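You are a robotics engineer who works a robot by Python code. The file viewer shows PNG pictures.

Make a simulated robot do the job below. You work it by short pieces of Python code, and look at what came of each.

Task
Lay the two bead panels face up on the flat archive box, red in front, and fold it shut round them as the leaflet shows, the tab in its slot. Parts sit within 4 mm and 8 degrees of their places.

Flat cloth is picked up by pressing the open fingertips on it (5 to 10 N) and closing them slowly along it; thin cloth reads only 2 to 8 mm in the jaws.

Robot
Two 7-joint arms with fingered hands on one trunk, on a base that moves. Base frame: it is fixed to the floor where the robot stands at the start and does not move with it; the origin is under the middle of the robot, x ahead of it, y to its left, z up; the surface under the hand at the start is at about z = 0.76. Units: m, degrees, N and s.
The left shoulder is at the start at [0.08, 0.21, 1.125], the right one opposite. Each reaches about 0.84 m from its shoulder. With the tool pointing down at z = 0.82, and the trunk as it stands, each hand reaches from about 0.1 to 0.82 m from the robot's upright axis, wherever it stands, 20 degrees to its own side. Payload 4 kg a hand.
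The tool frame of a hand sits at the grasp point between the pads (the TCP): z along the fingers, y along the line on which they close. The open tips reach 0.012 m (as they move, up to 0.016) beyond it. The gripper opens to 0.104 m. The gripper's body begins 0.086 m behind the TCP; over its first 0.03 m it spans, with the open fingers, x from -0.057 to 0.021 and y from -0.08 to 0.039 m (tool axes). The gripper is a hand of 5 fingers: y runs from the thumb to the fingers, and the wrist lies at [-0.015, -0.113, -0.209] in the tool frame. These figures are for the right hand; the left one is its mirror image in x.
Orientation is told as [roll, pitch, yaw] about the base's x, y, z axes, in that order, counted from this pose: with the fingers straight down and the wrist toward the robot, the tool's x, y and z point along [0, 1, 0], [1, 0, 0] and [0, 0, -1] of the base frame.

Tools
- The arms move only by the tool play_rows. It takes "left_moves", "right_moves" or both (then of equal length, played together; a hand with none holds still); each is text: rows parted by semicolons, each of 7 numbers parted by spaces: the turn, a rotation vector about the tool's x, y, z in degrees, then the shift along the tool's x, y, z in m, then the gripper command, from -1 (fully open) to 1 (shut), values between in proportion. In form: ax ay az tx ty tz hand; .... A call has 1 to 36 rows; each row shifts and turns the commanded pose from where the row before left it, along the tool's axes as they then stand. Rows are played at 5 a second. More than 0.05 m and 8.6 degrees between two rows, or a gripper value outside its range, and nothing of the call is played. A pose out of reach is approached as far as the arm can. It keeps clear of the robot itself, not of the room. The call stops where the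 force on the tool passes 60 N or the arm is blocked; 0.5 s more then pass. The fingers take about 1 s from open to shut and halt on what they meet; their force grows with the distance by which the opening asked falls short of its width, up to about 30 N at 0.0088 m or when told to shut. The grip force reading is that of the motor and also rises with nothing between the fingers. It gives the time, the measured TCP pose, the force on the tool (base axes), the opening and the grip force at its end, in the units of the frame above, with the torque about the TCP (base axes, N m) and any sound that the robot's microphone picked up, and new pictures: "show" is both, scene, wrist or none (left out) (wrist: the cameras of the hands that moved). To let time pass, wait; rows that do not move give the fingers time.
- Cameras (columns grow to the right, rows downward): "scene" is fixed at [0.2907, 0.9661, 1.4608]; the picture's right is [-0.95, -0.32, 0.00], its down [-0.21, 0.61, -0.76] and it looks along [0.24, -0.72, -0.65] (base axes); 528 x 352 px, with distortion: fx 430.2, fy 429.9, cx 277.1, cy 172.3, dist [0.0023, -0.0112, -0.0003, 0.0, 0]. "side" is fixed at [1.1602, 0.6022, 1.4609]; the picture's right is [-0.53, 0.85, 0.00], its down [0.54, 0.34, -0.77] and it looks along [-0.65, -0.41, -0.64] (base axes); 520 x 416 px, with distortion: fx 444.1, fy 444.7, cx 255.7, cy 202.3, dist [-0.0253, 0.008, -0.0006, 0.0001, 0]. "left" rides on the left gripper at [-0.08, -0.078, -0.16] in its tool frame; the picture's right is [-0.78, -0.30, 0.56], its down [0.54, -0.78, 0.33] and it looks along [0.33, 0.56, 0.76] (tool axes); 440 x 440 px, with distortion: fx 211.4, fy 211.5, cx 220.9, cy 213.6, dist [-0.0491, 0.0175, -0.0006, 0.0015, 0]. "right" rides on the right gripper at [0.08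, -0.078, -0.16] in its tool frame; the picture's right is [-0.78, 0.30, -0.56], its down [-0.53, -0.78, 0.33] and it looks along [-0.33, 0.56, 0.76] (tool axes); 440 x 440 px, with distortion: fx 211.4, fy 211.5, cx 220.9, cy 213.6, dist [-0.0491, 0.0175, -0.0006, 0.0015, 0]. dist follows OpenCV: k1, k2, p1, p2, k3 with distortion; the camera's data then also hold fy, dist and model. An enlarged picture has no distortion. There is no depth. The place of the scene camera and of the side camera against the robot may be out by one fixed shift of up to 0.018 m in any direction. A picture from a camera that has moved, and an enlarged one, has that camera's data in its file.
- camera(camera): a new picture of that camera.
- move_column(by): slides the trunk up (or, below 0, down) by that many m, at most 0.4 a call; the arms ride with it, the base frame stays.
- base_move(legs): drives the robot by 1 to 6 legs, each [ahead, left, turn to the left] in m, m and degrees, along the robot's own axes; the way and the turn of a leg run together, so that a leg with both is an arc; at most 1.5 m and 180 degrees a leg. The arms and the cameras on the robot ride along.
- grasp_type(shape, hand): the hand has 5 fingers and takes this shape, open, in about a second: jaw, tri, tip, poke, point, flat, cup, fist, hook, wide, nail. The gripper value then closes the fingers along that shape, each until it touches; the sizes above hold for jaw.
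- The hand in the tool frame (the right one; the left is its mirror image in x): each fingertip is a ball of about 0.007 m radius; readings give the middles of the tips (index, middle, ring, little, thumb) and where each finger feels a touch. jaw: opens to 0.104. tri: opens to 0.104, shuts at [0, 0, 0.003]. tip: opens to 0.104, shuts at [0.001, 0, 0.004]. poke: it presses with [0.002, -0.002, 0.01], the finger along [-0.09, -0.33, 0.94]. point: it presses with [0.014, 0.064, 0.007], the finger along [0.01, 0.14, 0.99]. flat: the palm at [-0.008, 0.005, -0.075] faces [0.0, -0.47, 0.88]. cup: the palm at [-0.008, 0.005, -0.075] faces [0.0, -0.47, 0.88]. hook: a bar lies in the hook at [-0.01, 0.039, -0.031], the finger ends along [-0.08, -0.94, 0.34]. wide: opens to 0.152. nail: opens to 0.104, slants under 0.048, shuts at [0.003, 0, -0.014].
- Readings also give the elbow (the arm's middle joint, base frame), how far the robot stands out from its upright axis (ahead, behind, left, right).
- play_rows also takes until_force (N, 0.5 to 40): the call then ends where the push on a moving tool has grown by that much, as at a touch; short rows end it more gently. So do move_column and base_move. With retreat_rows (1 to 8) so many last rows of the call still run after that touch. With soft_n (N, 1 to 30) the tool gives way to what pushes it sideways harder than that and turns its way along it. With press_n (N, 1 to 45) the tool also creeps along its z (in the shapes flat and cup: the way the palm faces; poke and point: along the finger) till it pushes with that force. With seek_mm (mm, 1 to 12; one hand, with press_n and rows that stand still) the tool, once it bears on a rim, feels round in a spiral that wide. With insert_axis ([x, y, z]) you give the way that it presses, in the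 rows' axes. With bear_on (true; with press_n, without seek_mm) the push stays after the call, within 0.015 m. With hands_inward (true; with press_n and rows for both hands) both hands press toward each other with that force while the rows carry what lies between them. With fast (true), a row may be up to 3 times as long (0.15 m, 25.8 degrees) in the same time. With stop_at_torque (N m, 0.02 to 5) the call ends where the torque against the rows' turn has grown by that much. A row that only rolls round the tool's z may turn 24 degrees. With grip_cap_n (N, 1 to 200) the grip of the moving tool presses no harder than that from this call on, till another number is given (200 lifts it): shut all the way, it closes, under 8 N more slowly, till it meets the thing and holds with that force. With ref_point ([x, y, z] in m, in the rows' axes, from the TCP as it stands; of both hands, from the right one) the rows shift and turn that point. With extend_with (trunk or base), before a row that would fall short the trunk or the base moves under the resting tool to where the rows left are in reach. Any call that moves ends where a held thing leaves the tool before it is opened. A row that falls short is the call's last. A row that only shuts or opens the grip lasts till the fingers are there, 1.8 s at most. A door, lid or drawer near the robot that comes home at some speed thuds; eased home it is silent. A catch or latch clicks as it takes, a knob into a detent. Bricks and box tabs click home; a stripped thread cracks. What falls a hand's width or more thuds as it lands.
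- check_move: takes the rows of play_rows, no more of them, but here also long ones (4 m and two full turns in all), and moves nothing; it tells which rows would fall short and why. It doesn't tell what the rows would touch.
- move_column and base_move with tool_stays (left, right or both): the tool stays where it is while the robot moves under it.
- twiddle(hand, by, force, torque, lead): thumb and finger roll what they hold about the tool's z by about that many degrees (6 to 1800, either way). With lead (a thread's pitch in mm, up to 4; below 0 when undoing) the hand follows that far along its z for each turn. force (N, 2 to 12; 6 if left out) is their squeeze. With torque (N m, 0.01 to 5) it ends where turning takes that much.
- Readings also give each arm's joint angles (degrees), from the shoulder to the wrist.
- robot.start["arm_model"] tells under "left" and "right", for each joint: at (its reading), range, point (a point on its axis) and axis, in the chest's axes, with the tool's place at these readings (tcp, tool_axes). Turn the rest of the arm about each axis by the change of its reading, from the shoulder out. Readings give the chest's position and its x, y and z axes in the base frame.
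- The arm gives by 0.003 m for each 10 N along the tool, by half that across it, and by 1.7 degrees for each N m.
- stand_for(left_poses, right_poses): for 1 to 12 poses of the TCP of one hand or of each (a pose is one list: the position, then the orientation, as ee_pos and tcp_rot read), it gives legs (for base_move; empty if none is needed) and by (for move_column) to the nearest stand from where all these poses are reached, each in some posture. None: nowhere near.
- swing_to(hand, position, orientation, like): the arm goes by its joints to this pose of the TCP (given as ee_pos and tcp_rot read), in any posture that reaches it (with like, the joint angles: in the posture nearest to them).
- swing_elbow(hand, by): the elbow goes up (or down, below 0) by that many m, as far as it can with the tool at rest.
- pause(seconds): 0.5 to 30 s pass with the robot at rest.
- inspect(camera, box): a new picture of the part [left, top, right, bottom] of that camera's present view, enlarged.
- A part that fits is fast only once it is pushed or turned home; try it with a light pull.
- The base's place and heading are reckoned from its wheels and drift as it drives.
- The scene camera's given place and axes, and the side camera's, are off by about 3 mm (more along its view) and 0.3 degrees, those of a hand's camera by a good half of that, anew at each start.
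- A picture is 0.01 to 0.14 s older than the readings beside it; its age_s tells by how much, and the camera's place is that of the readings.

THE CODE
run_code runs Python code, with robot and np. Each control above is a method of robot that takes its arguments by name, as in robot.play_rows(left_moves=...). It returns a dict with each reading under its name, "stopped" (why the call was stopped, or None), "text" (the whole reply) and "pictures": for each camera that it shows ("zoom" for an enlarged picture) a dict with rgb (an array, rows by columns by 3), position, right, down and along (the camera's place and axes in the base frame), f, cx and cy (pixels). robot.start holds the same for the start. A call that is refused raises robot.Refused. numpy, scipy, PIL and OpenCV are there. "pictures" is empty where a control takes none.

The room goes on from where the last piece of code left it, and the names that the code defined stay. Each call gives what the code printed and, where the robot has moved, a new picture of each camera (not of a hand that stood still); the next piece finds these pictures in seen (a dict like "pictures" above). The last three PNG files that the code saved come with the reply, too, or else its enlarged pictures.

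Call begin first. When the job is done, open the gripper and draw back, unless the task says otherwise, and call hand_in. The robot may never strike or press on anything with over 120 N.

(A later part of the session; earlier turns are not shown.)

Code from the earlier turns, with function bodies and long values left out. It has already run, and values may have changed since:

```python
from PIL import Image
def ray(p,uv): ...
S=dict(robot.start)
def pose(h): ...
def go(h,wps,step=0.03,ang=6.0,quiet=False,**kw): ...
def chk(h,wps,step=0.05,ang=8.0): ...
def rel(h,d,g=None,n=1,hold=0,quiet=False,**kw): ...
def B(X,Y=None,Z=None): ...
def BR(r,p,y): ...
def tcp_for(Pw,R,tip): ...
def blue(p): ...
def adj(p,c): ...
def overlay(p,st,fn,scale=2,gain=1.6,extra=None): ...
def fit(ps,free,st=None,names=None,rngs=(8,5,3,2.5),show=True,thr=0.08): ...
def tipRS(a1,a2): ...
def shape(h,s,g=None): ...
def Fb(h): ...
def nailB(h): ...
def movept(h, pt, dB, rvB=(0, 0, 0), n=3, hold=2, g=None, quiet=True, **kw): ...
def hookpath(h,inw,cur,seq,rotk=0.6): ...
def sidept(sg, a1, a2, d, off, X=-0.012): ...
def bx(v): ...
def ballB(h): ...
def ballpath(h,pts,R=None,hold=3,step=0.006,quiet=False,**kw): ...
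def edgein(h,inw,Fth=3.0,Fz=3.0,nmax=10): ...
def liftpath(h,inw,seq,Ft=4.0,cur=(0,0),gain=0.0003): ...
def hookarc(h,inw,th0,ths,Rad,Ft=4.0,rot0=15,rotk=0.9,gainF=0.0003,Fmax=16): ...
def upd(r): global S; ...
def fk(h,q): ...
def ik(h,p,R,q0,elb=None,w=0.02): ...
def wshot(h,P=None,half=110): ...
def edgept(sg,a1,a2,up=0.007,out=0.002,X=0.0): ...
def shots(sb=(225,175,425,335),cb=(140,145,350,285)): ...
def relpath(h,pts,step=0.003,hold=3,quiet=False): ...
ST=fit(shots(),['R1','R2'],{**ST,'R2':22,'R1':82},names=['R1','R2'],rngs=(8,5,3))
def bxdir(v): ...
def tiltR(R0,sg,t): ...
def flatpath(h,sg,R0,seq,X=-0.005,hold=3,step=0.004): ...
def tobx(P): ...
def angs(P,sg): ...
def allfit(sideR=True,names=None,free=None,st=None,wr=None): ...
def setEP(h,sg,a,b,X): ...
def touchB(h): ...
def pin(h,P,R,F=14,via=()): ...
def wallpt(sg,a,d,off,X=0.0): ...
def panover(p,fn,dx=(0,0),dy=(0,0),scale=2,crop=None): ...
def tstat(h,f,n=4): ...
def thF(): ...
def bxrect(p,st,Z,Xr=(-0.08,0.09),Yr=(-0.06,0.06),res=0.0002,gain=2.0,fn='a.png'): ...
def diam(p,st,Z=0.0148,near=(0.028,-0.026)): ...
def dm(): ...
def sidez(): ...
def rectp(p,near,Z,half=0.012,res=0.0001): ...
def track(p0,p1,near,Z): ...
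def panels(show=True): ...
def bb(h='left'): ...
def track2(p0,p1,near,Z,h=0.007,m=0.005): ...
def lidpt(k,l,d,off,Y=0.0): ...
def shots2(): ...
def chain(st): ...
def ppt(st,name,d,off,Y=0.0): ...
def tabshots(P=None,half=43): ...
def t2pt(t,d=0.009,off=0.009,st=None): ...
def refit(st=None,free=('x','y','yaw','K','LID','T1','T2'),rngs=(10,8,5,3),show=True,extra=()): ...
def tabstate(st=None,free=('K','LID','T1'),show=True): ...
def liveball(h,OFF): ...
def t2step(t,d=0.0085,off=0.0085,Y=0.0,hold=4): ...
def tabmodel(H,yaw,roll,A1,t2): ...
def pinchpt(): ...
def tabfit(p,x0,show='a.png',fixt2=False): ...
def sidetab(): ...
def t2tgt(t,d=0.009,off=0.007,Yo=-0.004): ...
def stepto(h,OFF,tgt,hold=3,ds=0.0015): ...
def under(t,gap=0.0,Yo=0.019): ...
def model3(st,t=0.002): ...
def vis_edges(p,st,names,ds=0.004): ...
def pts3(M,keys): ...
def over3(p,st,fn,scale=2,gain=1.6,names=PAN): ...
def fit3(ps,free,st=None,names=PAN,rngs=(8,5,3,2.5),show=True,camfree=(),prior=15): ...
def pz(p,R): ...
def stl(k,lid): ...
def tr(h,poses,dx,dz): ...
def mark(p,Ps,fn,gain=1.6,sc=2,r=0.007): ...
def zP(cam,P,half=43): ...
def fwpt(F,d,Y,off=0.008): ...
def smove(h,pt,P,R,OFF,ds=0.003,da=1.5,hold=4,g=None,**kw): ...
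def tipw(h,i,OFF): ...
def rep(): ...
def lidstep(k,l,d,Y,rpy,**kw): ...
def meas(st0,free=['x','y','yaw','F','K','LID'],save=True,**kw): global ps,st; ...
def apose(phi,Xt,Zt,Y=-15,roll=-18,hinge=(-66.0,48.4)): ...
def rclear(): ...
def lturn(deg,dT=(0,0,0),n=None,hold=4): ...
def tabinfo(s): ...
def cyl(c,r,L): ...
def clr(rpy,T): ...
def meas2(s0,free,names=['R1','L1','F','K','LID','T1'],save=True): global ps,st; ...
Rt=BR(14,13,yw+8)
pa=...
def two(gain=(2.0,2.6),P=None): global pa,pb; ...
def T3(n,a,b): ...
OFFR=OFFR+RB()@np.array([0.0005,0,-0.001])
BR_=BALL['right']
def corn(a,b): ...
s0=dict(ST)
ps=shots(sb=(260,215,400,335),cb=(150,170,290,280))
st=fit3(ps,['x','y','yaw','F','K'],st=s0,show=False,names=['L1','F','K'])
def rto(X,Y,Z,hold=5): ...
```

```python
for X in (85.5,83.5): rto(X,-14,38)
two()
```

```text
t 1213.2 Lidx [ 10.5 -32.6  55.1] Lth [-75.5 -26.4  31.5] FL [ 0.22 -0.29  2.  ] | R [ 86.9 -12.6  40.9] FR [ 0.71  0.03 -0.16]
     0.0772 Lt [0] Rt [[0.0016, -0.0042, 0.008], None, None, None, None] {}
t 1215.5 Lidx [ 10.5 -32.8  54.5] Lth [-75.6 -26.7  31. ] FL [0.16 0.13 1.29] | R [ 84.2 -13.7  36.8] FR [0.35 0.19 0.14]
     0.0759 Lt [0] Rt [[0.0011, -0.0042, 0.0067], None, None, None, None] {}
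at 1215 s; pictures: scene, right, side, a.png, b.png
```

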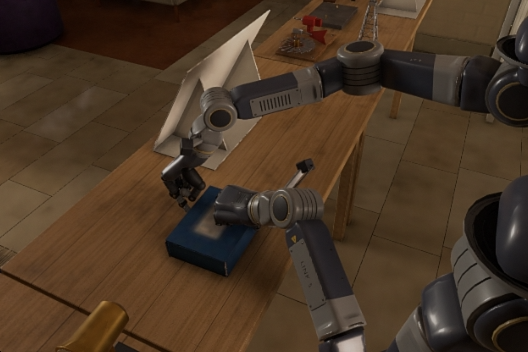

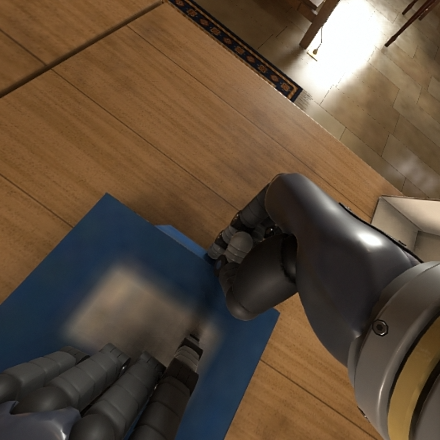

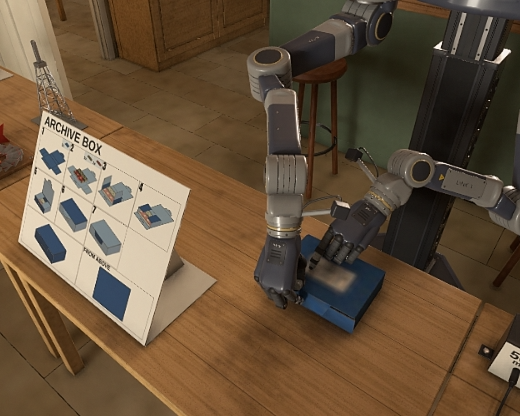

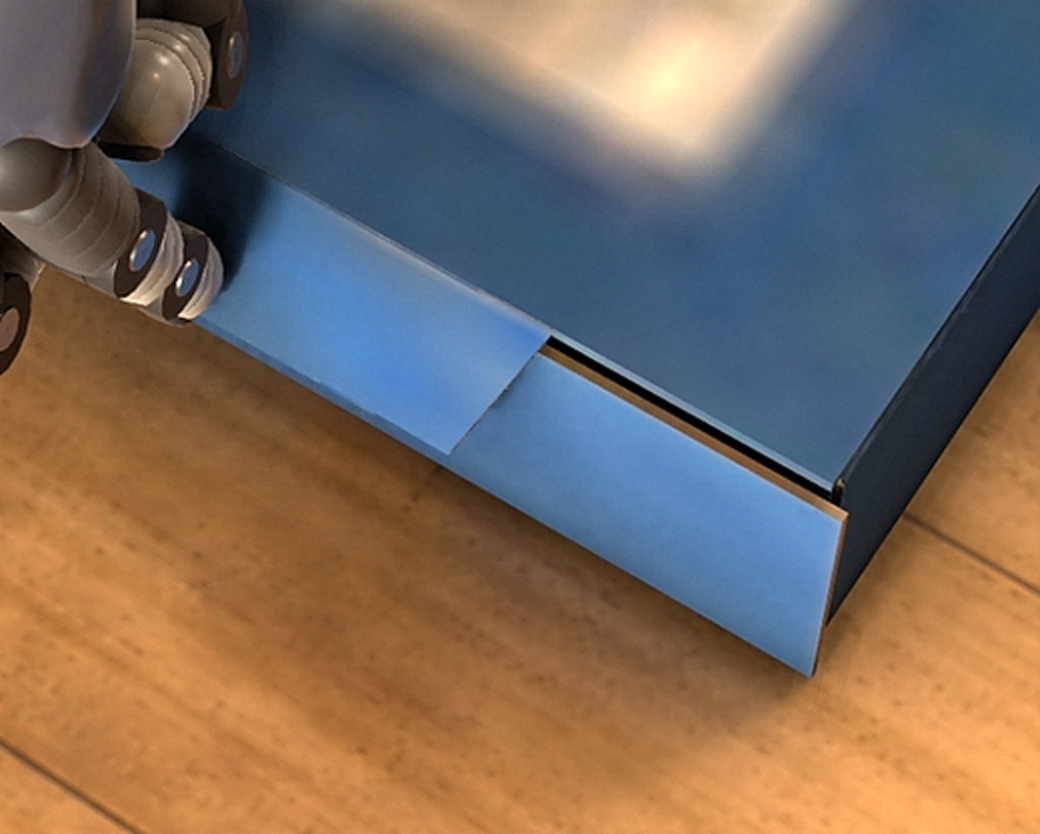

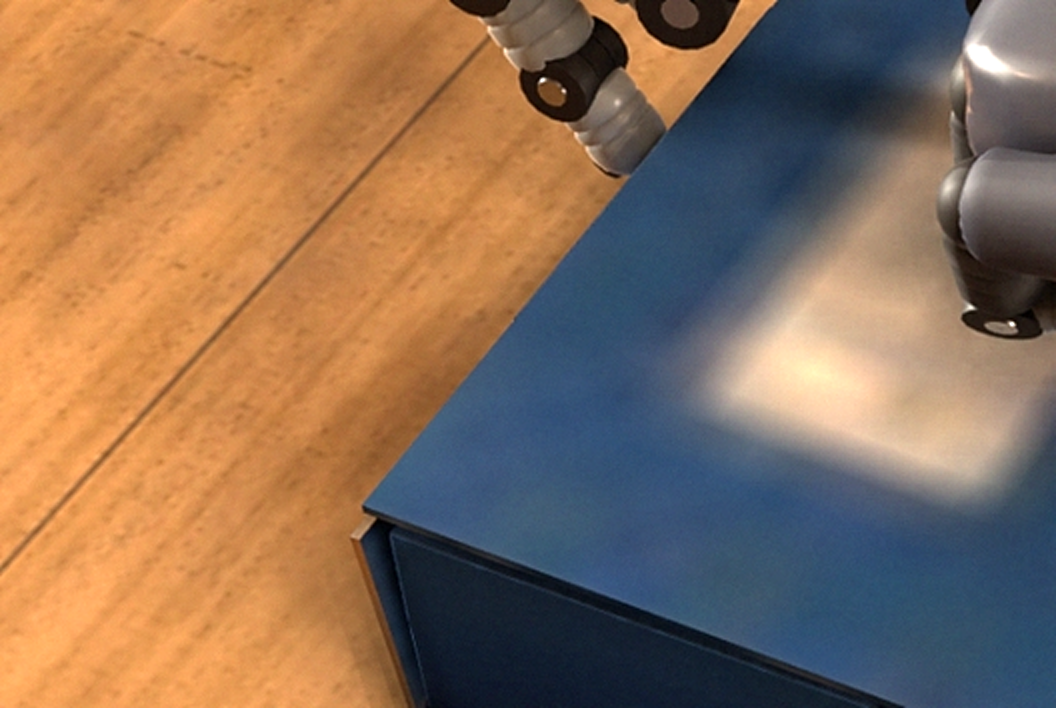

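```python
def onY(p,uv,Y):
    o,v=ray(p,np.array(uv)/2); a=tobx(o); b=tobx(o+v)-a; return ((a+b*(Y/1000-a[1])/b[1])*1000).round(1)
def t1(low,top):
    a=onY(pa,low,33.8); b=onY(pa,top,41.7); print(a,b,'T1',np.degrees(np.arctan2(b[2]-a[2],a[0]-b[0])).round(1))
T3('lid FL top',(833,487),(362,508)); T3('wall',(843,521),(350,538)); t1((449,454),(552,334))
for X,Z in ((81.8,36.5),(80.2,35.5)): rto(X,-14,Z)
two()
```

```text
lid FL top [69.1 87.9 49.3] 0.2
wall [70.2 90.9 44.7] 0.1
[81.6 33.8 26. ] [69.  41.7 48.3] T1 60.5
t 1217.0 Lidx [ 11.5 -33.1  55.1] Lth [-75.5 -27.7  31.6] FL [0.11 0.22 1.08] | R [ 83.2 -14.4  37.1] FR [ 0.98 -0.18  0.46]
     0.0764 Lt [0] Rt [[0.0025, -0.004, 0.0067], None, None, None, None] {}
t 1218.9 Lidx [ 11.2 -31.7  55.1] Lth [-76.7 -26.5  31.7] FL [-0.01 -0.32  1.02] | R [ 82.7 -14.7  34.4] FR [ 1.06 -0.06  0.1 ]
     0.0748 Lt [0] Rt [[0.0017, -0.0053, 0.006], None, None, None, None] {}
at 1219 s; pictures: scene, side, a.png, b.png
```

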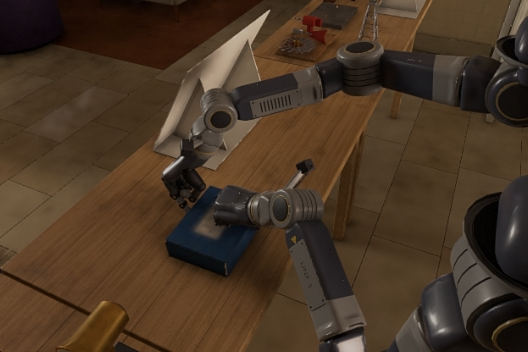

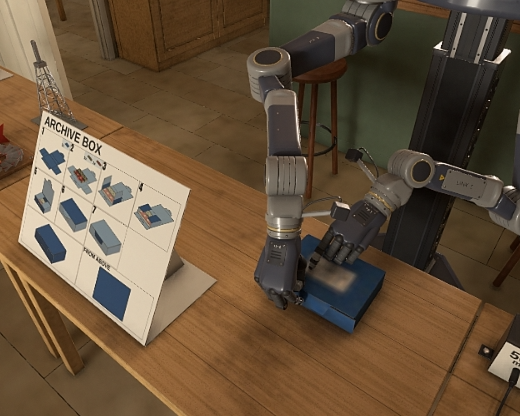

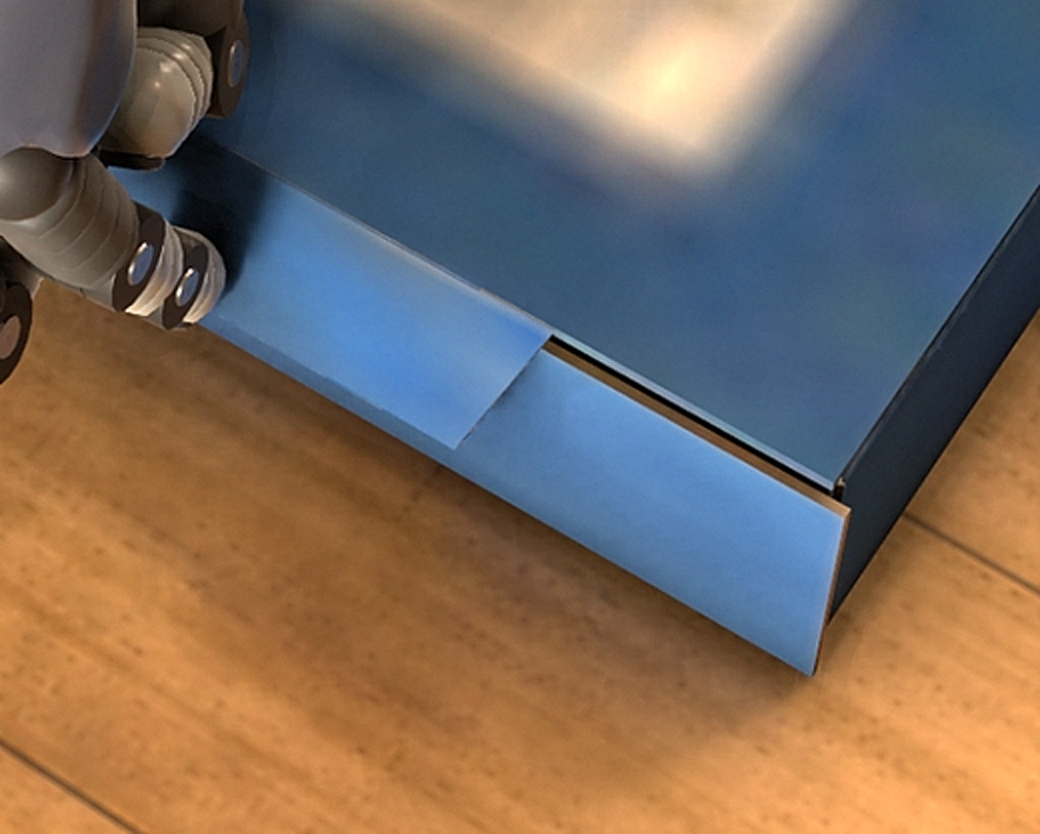

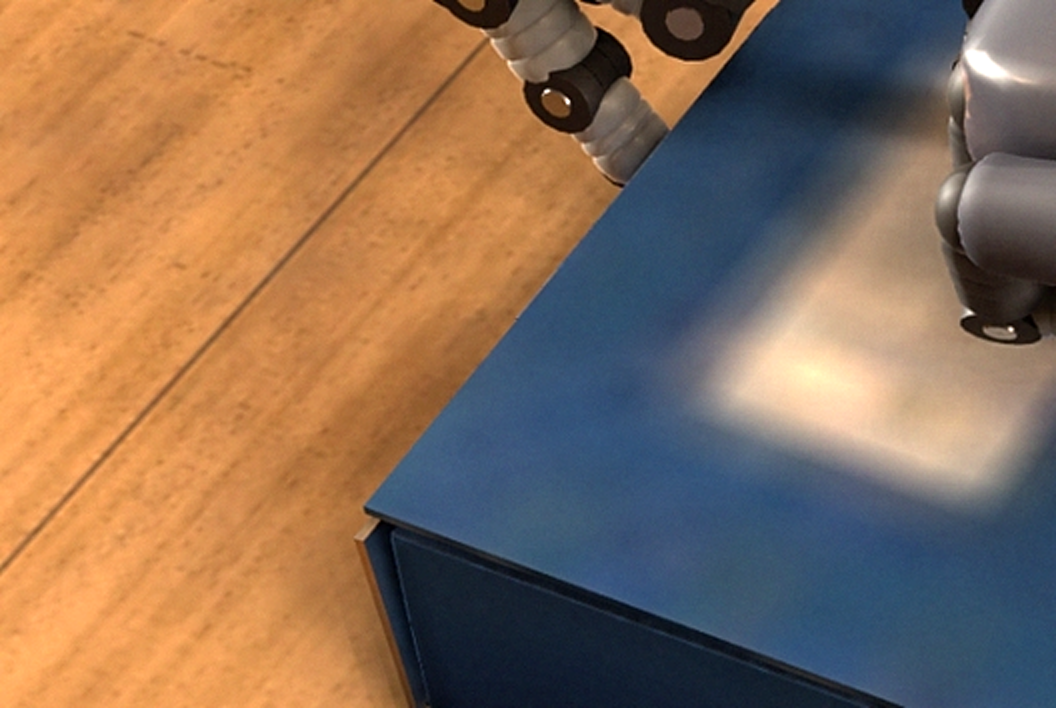

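```python
T3('lid FL top',(834,487),(363,509)); T3('wall',(846,515),(354,539)); t1((456,449),(554,333))
rto(78,-14,34.5)
two()
```

```text
lid FL top [68.9 88.  49.2] 0.3
wall [69.3 91.  45. ] 0.0
[79.2 33.8 24.6] [68.2 41.7 47.7] T1 64.5
t 1221.2 Lidx [ 11.  -31.7  54.7] Lth [-77.  -26.8  31.6] FL [-0.95 -0.18  0.86] | R [ 76.5 -13.2  35. ] FR [1.98 0.7  0.14]
     0.075 Lt [0, 4] Rt [[0.0028, -0.0091, 0.0042], None, None, None, None] {}
at 1221 s; pictures: scene, right, side, a.png, b.png
```

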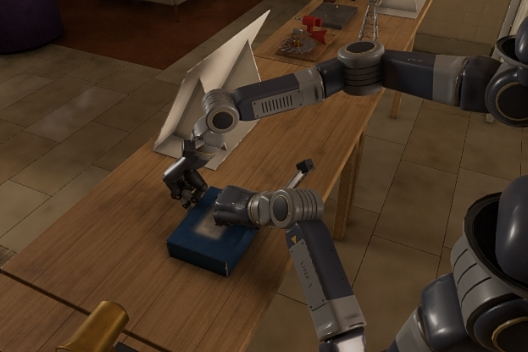

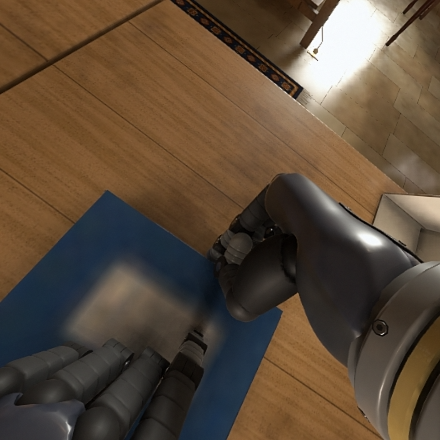

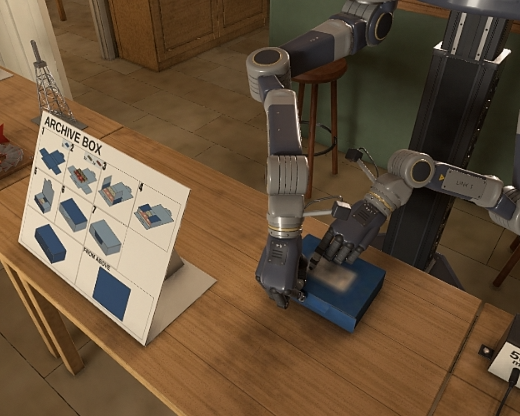

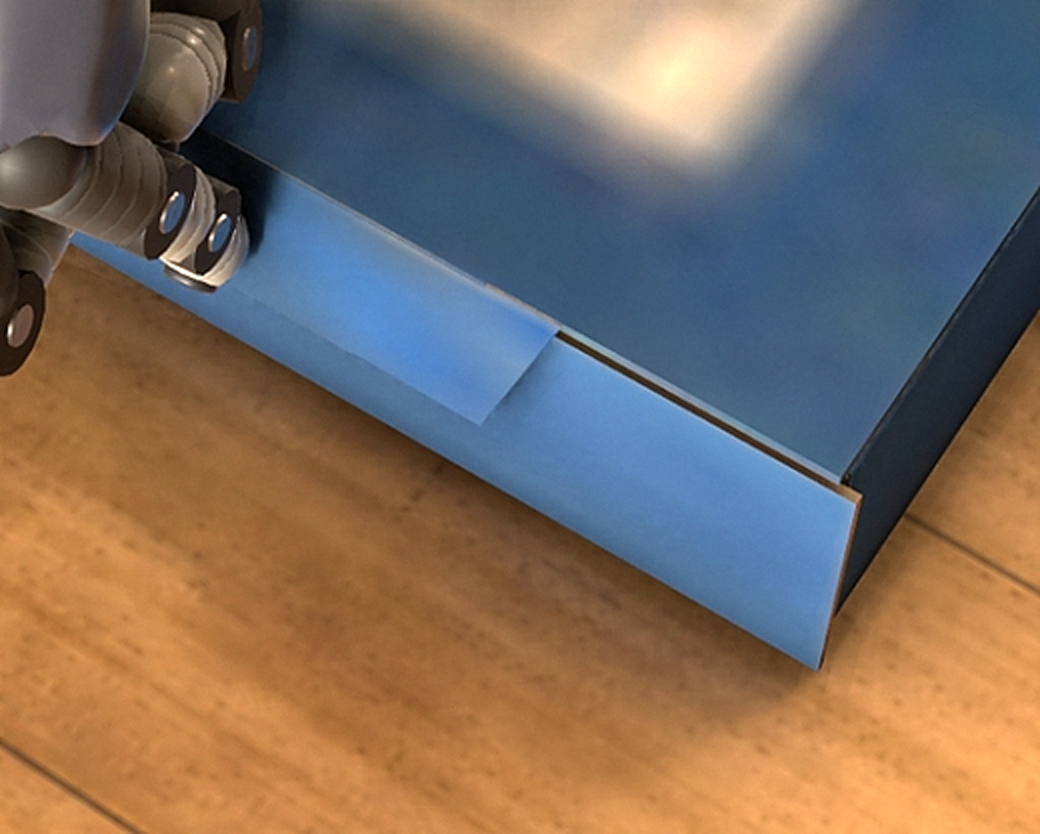

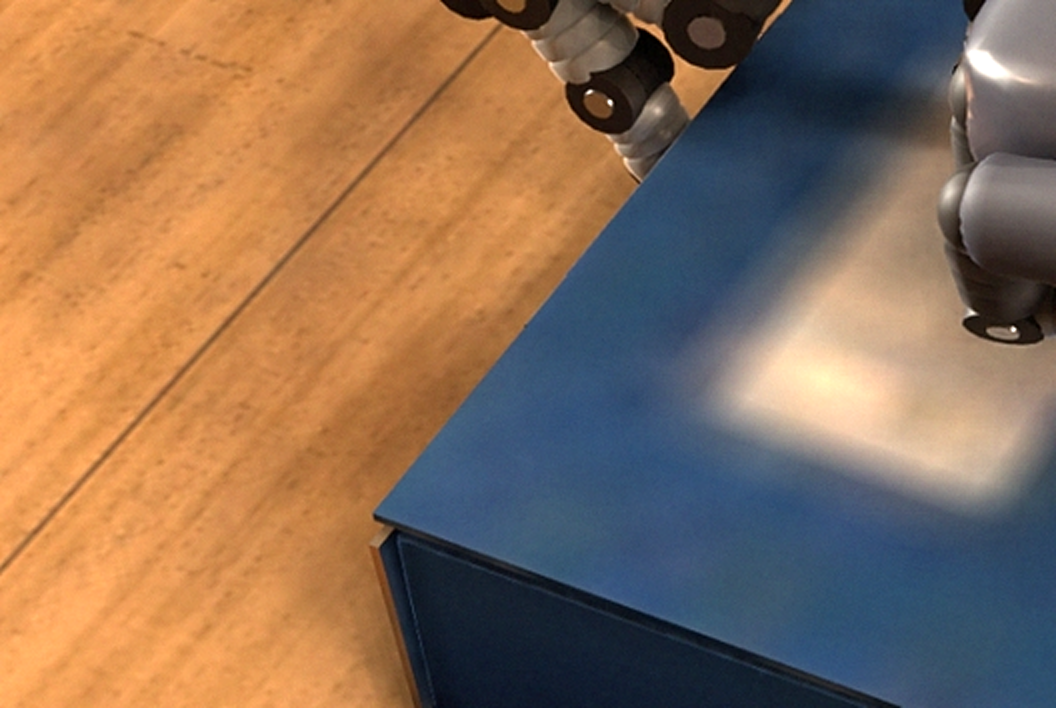

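```python
T3('lid FL top',(841,481),(373,515)); T3('wall',(855,503),(370,544)); t1((481,425),(561,327))
r=rel('right',bxdir([-0.002,0,-0.001]),n=4,hold=5,quiet=True); rep(); print(r['text'][:200],[k for k in r if k not in S and k!='pictures'], {k:r[k] for k in r if 'sound' in k or 'hear' in k}); print(S['left_width'],S.get('left_touch'),S.get('right_touch'))
two()
```

```text
lid FL top [67.  88.2 48.7] 0.3
wall [66.4 90.9 44.8] 0.2
[71.  33.8 21.4] [65.8 41.7 46.6] T1 78.3
t 1223.5 Lidx [ 11.1 -31.7  54.6] Lth [-76.9 -26.7  31.5] FL [-0.78 -0.18  0.08] | R [ 75.2 -13.2  32. ] FR [ 0.73  0.25 -0.05]
t: 1223.5
left_ee_pos: [0.5651, 0.3846, 0.8071]
left_tcp_rot: [-16.1, -15.3, -7.5]
left_wrist_force: [-2.0, -0.2, 1.0]
left_mean force: [-0.79, -0.1, 0.08]
left_moment: [0.01, -0.02, 0.04]
left_width: [] {}
0.0733 [[0.002, 0.044, 0.0104], None, None, None, [0.0009, -0.0393, 0.0051]] [[0.003, -0.0057, 0.0053], None, None, None, None]
at 1224 s; pictures: scene, side, a.png, b.png
```

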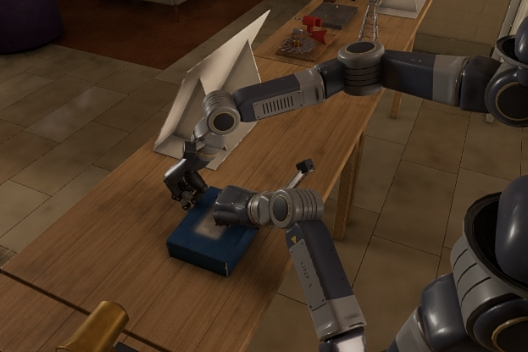

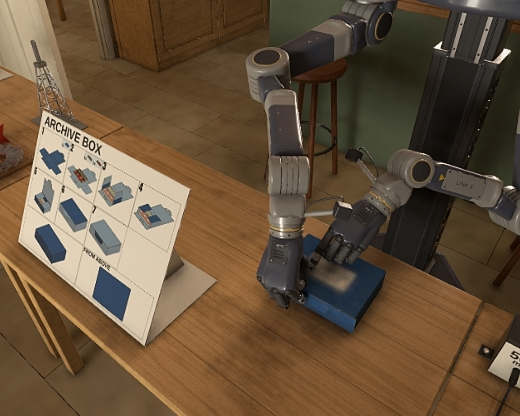

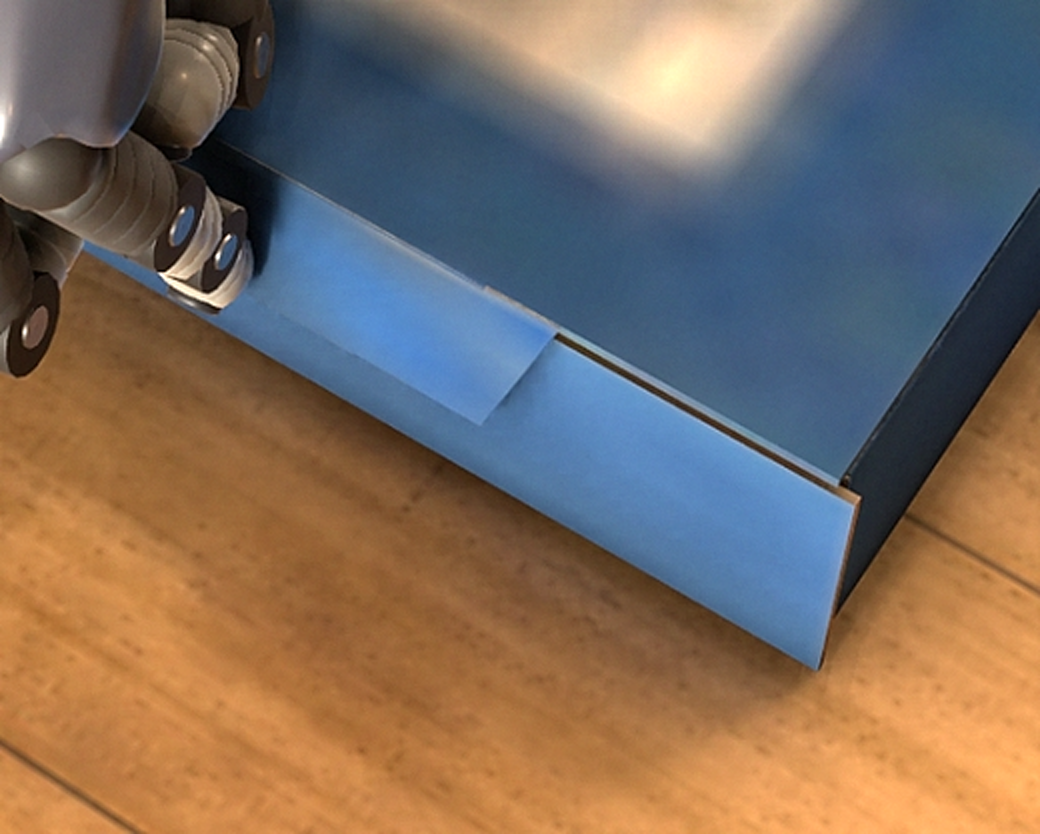

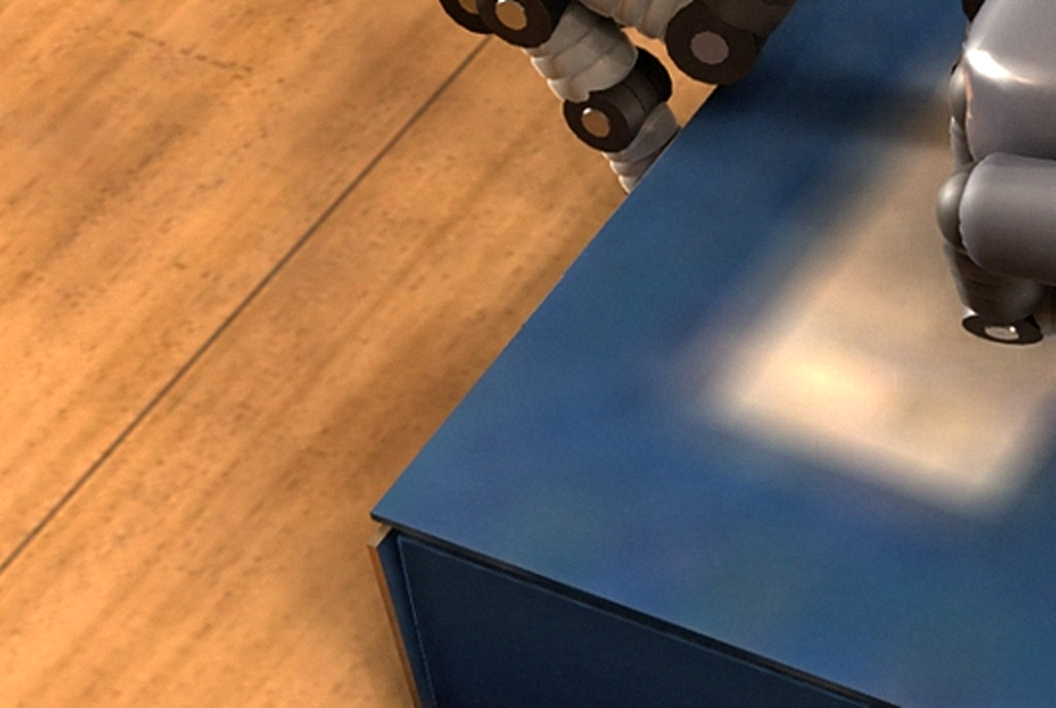

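```python
base_keys=set(S.keys())
def rpush(d,hold=5):
    r=rel('right',bxdir(np.array(d)/1000),n=max(2,int(np.linalg.norm(d)/0.6)),hold=hold,quiet=True); rep()
    print('    ',S['left_width'],'Lt',[i for i,t in enumerate(S.get('left_touch') or []) if t is not None],'Rt',S.get('right_touch'),{k:r[k] for k in r if k not in base_keys and k!='pictures'})
rpush([-2.5,0,0]); rpush([-2.5,0,0])
two()
```

```text
!! heard click
t 1225.8 Lidx [ 10.7 -31.1  53.9] Lth [-77.3 -26.2  31. ] FL [-2.02 -0.26  0.53] | R [ 73.2 -13.8  32. ] FR [2.32 0.17 0.  ]
     0.0751 Lt [0, 4] Rt [[0.003, -0.0061, 0.0041], None, None, None, None] {'heard': 'click'}
t 1227.8 Lidx [ 10.5 -31.2  53.4] Lth [-78.1 -27.5  32. ] FL [-3.11 -0.01  0.22] | R [ 72.7 -14.6  30.2] FR [3.24 0.43 0.36]
     0.0727 Lt [4] Rt [[0.003, -0.0042, 0.0047], None, None, None, None] {}
at 1228 s; pictures: scene, right, side, a.png, b.png
```

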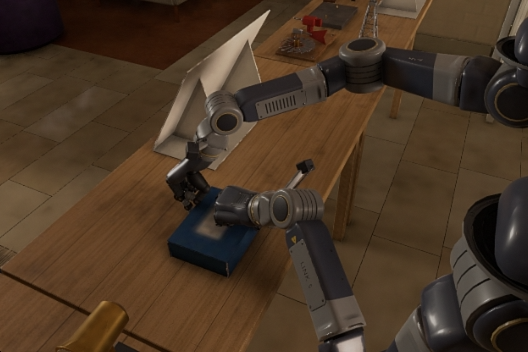

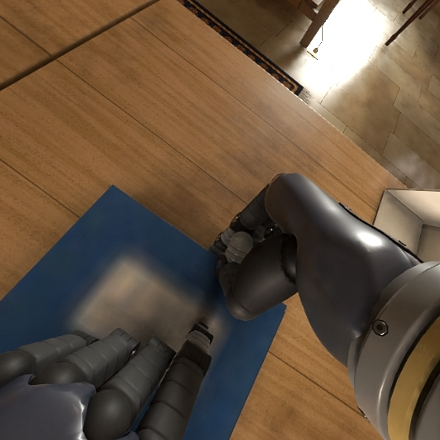

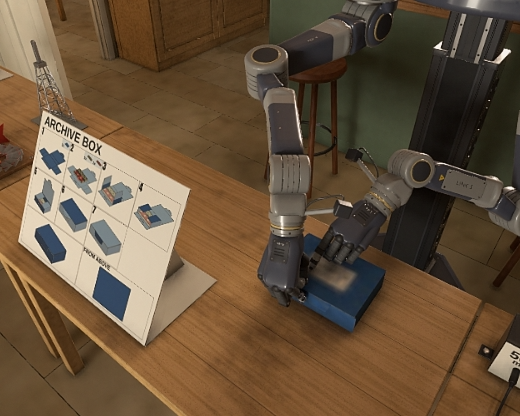

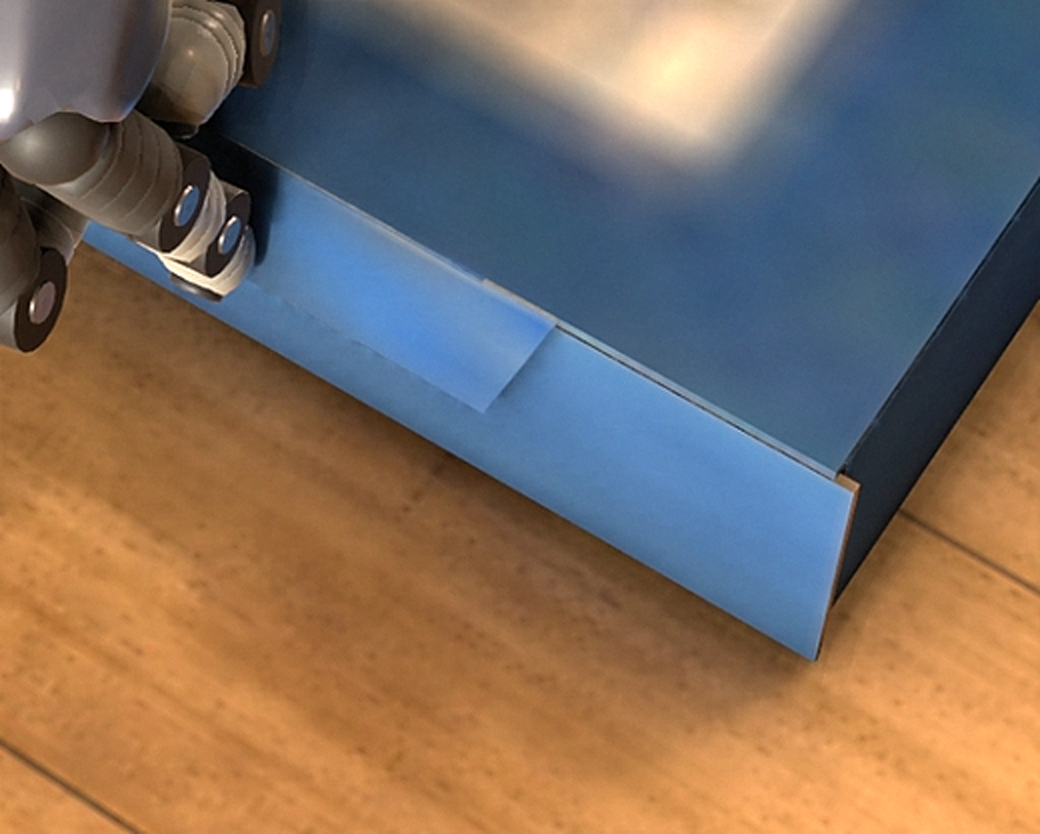

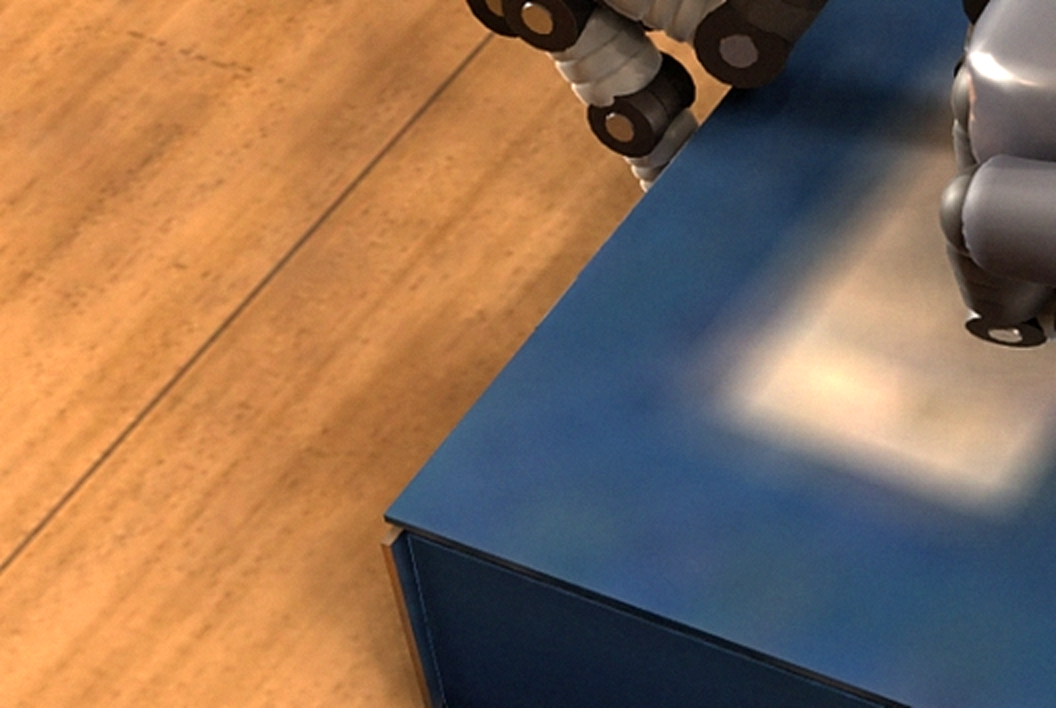

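```python
v=T3('lid FL top',(836,474),(384,517)); T3('wall',(853,491),(381,542))
dy=v[1]-87.9; a=onY(pa,(484,412),33.8+dy); b=onY(pa,(557,323),41.7+dy); print(a,b,np.degrees(np.arctan2(b[2]-a[2],a[0]-b[0])))
rpush([-2,0,0])
r=upd(robot.pause(seconds=15)); rep()
two()
```

```text
lid FL top [65.7 87.  47.7] 0.2
wall [64.9 89.8 44.9] 0.1
[68.4 32.9 21.1] [65.4 40.8 46.4] 83.23761032506071
t 1229.5 Lidx [ 10.2 -31.2  53.6] Lth [-78.4 -27.5  32.2] FL [-3.57  0.    0.34] | R [ 73.7 -12.3  31.2] FR [ 3.43 -0.12  0.61]
     0.0743 Lt [4] Rt [[0.002, -0.0009, 0.0058], None, None, None, None] {}
t 1244.5 Lidx [ 11.  -33.2  52.9] Lth [-77.7 -29.6  31.5] FL [-3.58 -0.18  0.03] | R [ 72.7 -11.9  31.6] FR [3.48 0.1  0.16]
at 1245 s; pictures: scene, side, a.png, b.png
```

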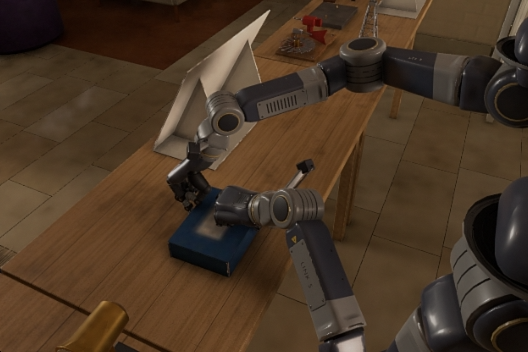

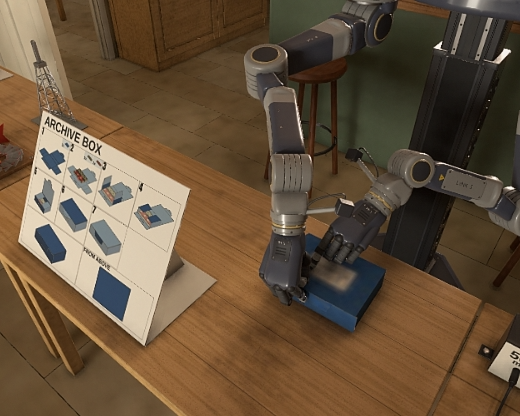

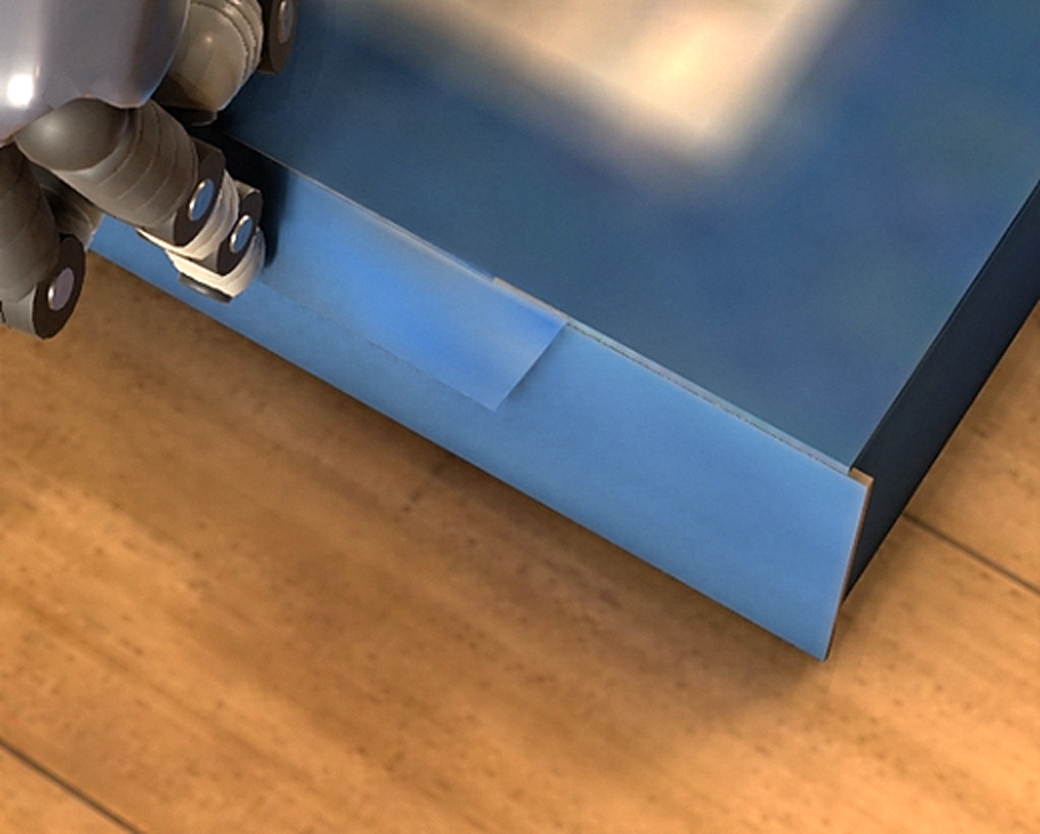

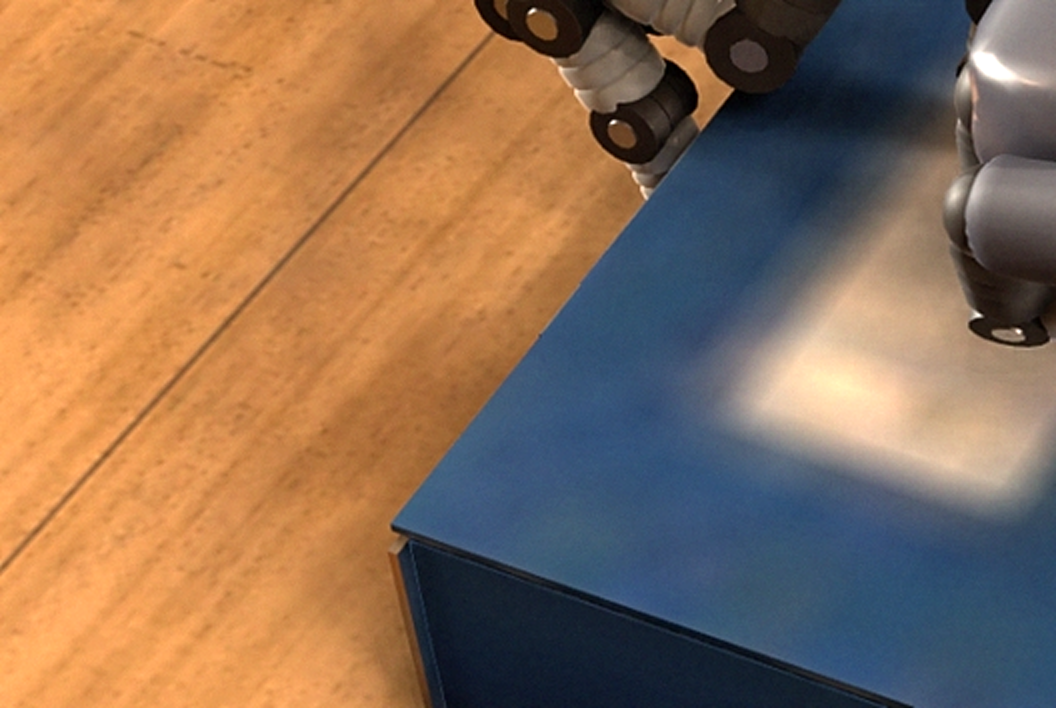

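```python
rel('left',bxdir([-0.003,0,0]),n=5,hold=1,quiet=True); rep()
rel('right',bxdir([0.008,0,0]),n=8,hold=1,quiet=True); rep()
rel('left',bxdir([-0.006,0,0.006]),n=5,hold=1,quiet=True); rep()
rel('right',bxdir([0.02,0,0.01]),n=5,hold=0,quiet=True)
rel('left',bxdir([-0.01,0.0,0.06]),n=8,hold=2,quiet=True); rep()
r=upd(robot.pause(seconds=5))
two()
```

```text
t 1246.2 Lidx [  8.7 -32.9  54.3] Lth [-78.9 -29.3  30.5] FL [-1.74 -0.68  1.1 ] | R [ 72.5 -11.9  31.4] FR [ 2.75 -0.32  1.1 ]
t 1248.1 Lidx [  9.1 -32.9  54.7] Lth [-78.8 -29.1  32.1] FL [-0.52  0.15 -0.2 ] | R [ 76.7 -11.8  30.3] FR [0.07 0.31 0.7 ]
t 1249.5 Lidx [  2.3 -32.9  59.4] Lth [-85.7 -29.1  36.6] FL [-0.27 -0.33  1.  ] | R [ 76.6 -11.9  30.3] FR [-0.95 -0.5  -0.5 ]
t 1253.0 Lidx [ -5.8 -33.1 119.7] Lth [-93.8 -29.3  96.9] FL [-0.02 -0.   -0.1 ] | R [ 98.4 -11.6  42.7] FR [ 0.34 -0.18 -0.02]
at 1258 s; pictures: scene, right, left, side, a.png, b.png
```

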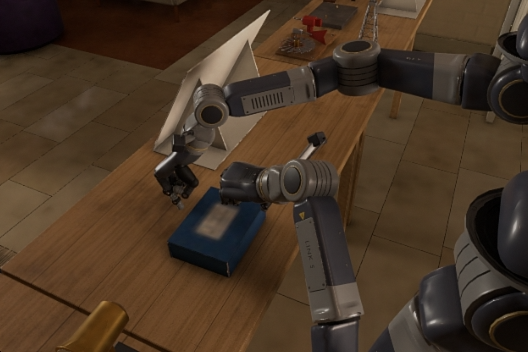

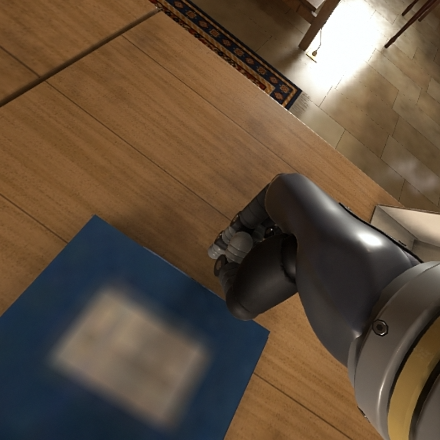

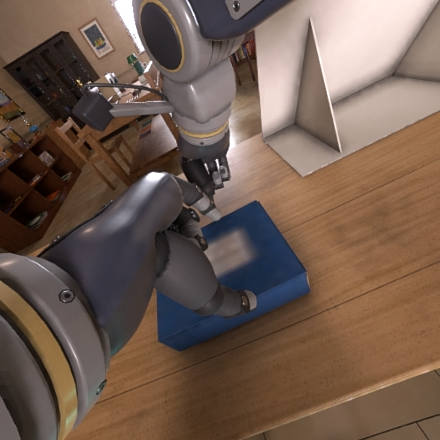

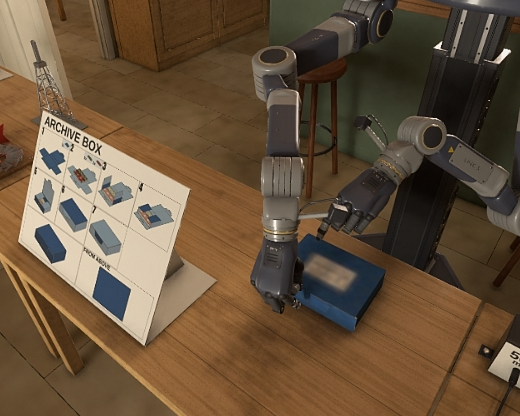

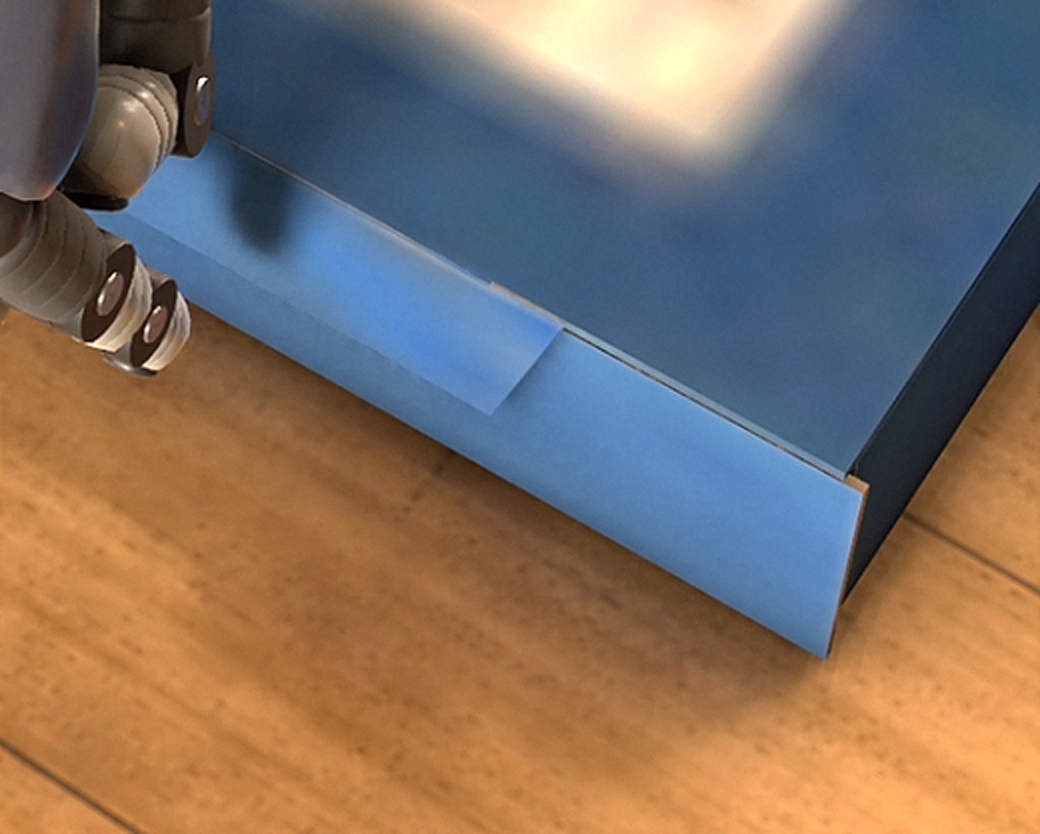

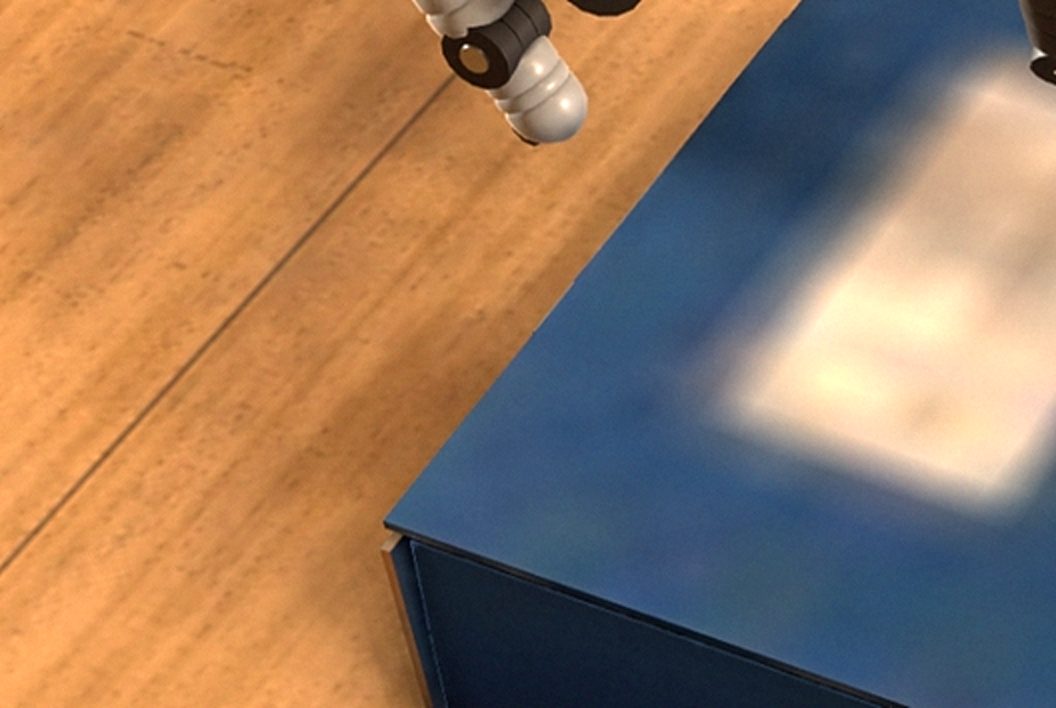

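```python
RL=BR(-15,-20,0)
w1=[(B(-0.07,0.0,0.16),RL,None),(B(-0.09,0.13,0.19),RL,None)]
r=chk('left',w1)
if 'every row' in r['text']: go('left',w1,step=0.02)
Rv=BR(50,18,0)
wr=[(tcp_for(bx([0.105,-0.03,0.07])-OFFR,Rt,BR_),Rt,None),(tcp_for(bx([0.10,-0.12,0.07])-OFFR,Rv,BR_),Rv,None),(tcp_for(bx([0.105,-0.13,0.04])-OFFR,Rv,BR_),Rv,None)]
r=chk('right',wr)
if 'every row' in r['text']:
    go('right',wr,step=0.015,ang=4); rel('right',[0,0,0],hold=2,quiet=True)
    w=wshot('right',bx([0.066,-0.01,0.03]),37); print(tobx(np.array(w['position']))); Image.fromarray(np.clip(w['rgb']*1.8,0,255).astype(np.uint8)).resize((880,880),Image.LANCZOS).save('c.png')
    s0=dict(ST); s0.update(F=89,LID=90,T1=83,K=90,x=ST['x']-0.003)
    meas2(s0,['x','y','yaw','F','K','T1'])
```

```text
every row is in reach
left fingertips at the last pose, as now bent (base frame): [[0.559, 0.572, 0.963], [0.499, 0.6, 0.989], [0.497, 0.618, 0.991], [0.496, 0.632, 0.994], [0.474, 0.581, 0.931]]
t=1261.0 stop=
 left B=[-89.9, 132.2, 189.4] rot=[-15.0, -19.9, 0.1] F=[-0.46, -0.45, 0.2] w=0.0734 g=0.1 elb=[0.21, 0.73, 0.84]
  stops so far: 1
every row is in reach
right fingertips at the last pose, as now bent (base frame): [[0.696, 0.269, 0.797], [0.694, 0.224, 0.821], [0.687, 0.208, 0.816], [0.683, 0.196, 0.811], [0.699, 0.238, 0.828]]
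t=1264.8 stop=
 right B=[120.3, -160.1, 39.4] rot=[50.2, 18.2, 0.3] F=[0.35, 0.54, 0.3] w=0.0002 g=0.0 elb=[0.31, 0.08, 0.99]
  stops so far: 1
[ 0.07995207 -0.20694877  0.2201    ]
{'x': 7.8, 'y': -26.9, 'z': 0.0, 'yaw': 1.9, 'R1': 87.4, 'R2': 82.9, 'L1': 89.7, 'L2': 85.3, 'F': 86.2, 'K': 90.2, 'LID': 90, 'T1': 83.8, 'T2': 97.4} med 0.81
T1 hinge [69.7  0.  47.9] tab root [72.5  0.  22.1] tab tip [58.4  0.  22.4] wall top [68.3 45.9]
at 1266 s; pictures: scene, right, left, side, c.png, a.png, b.png
```

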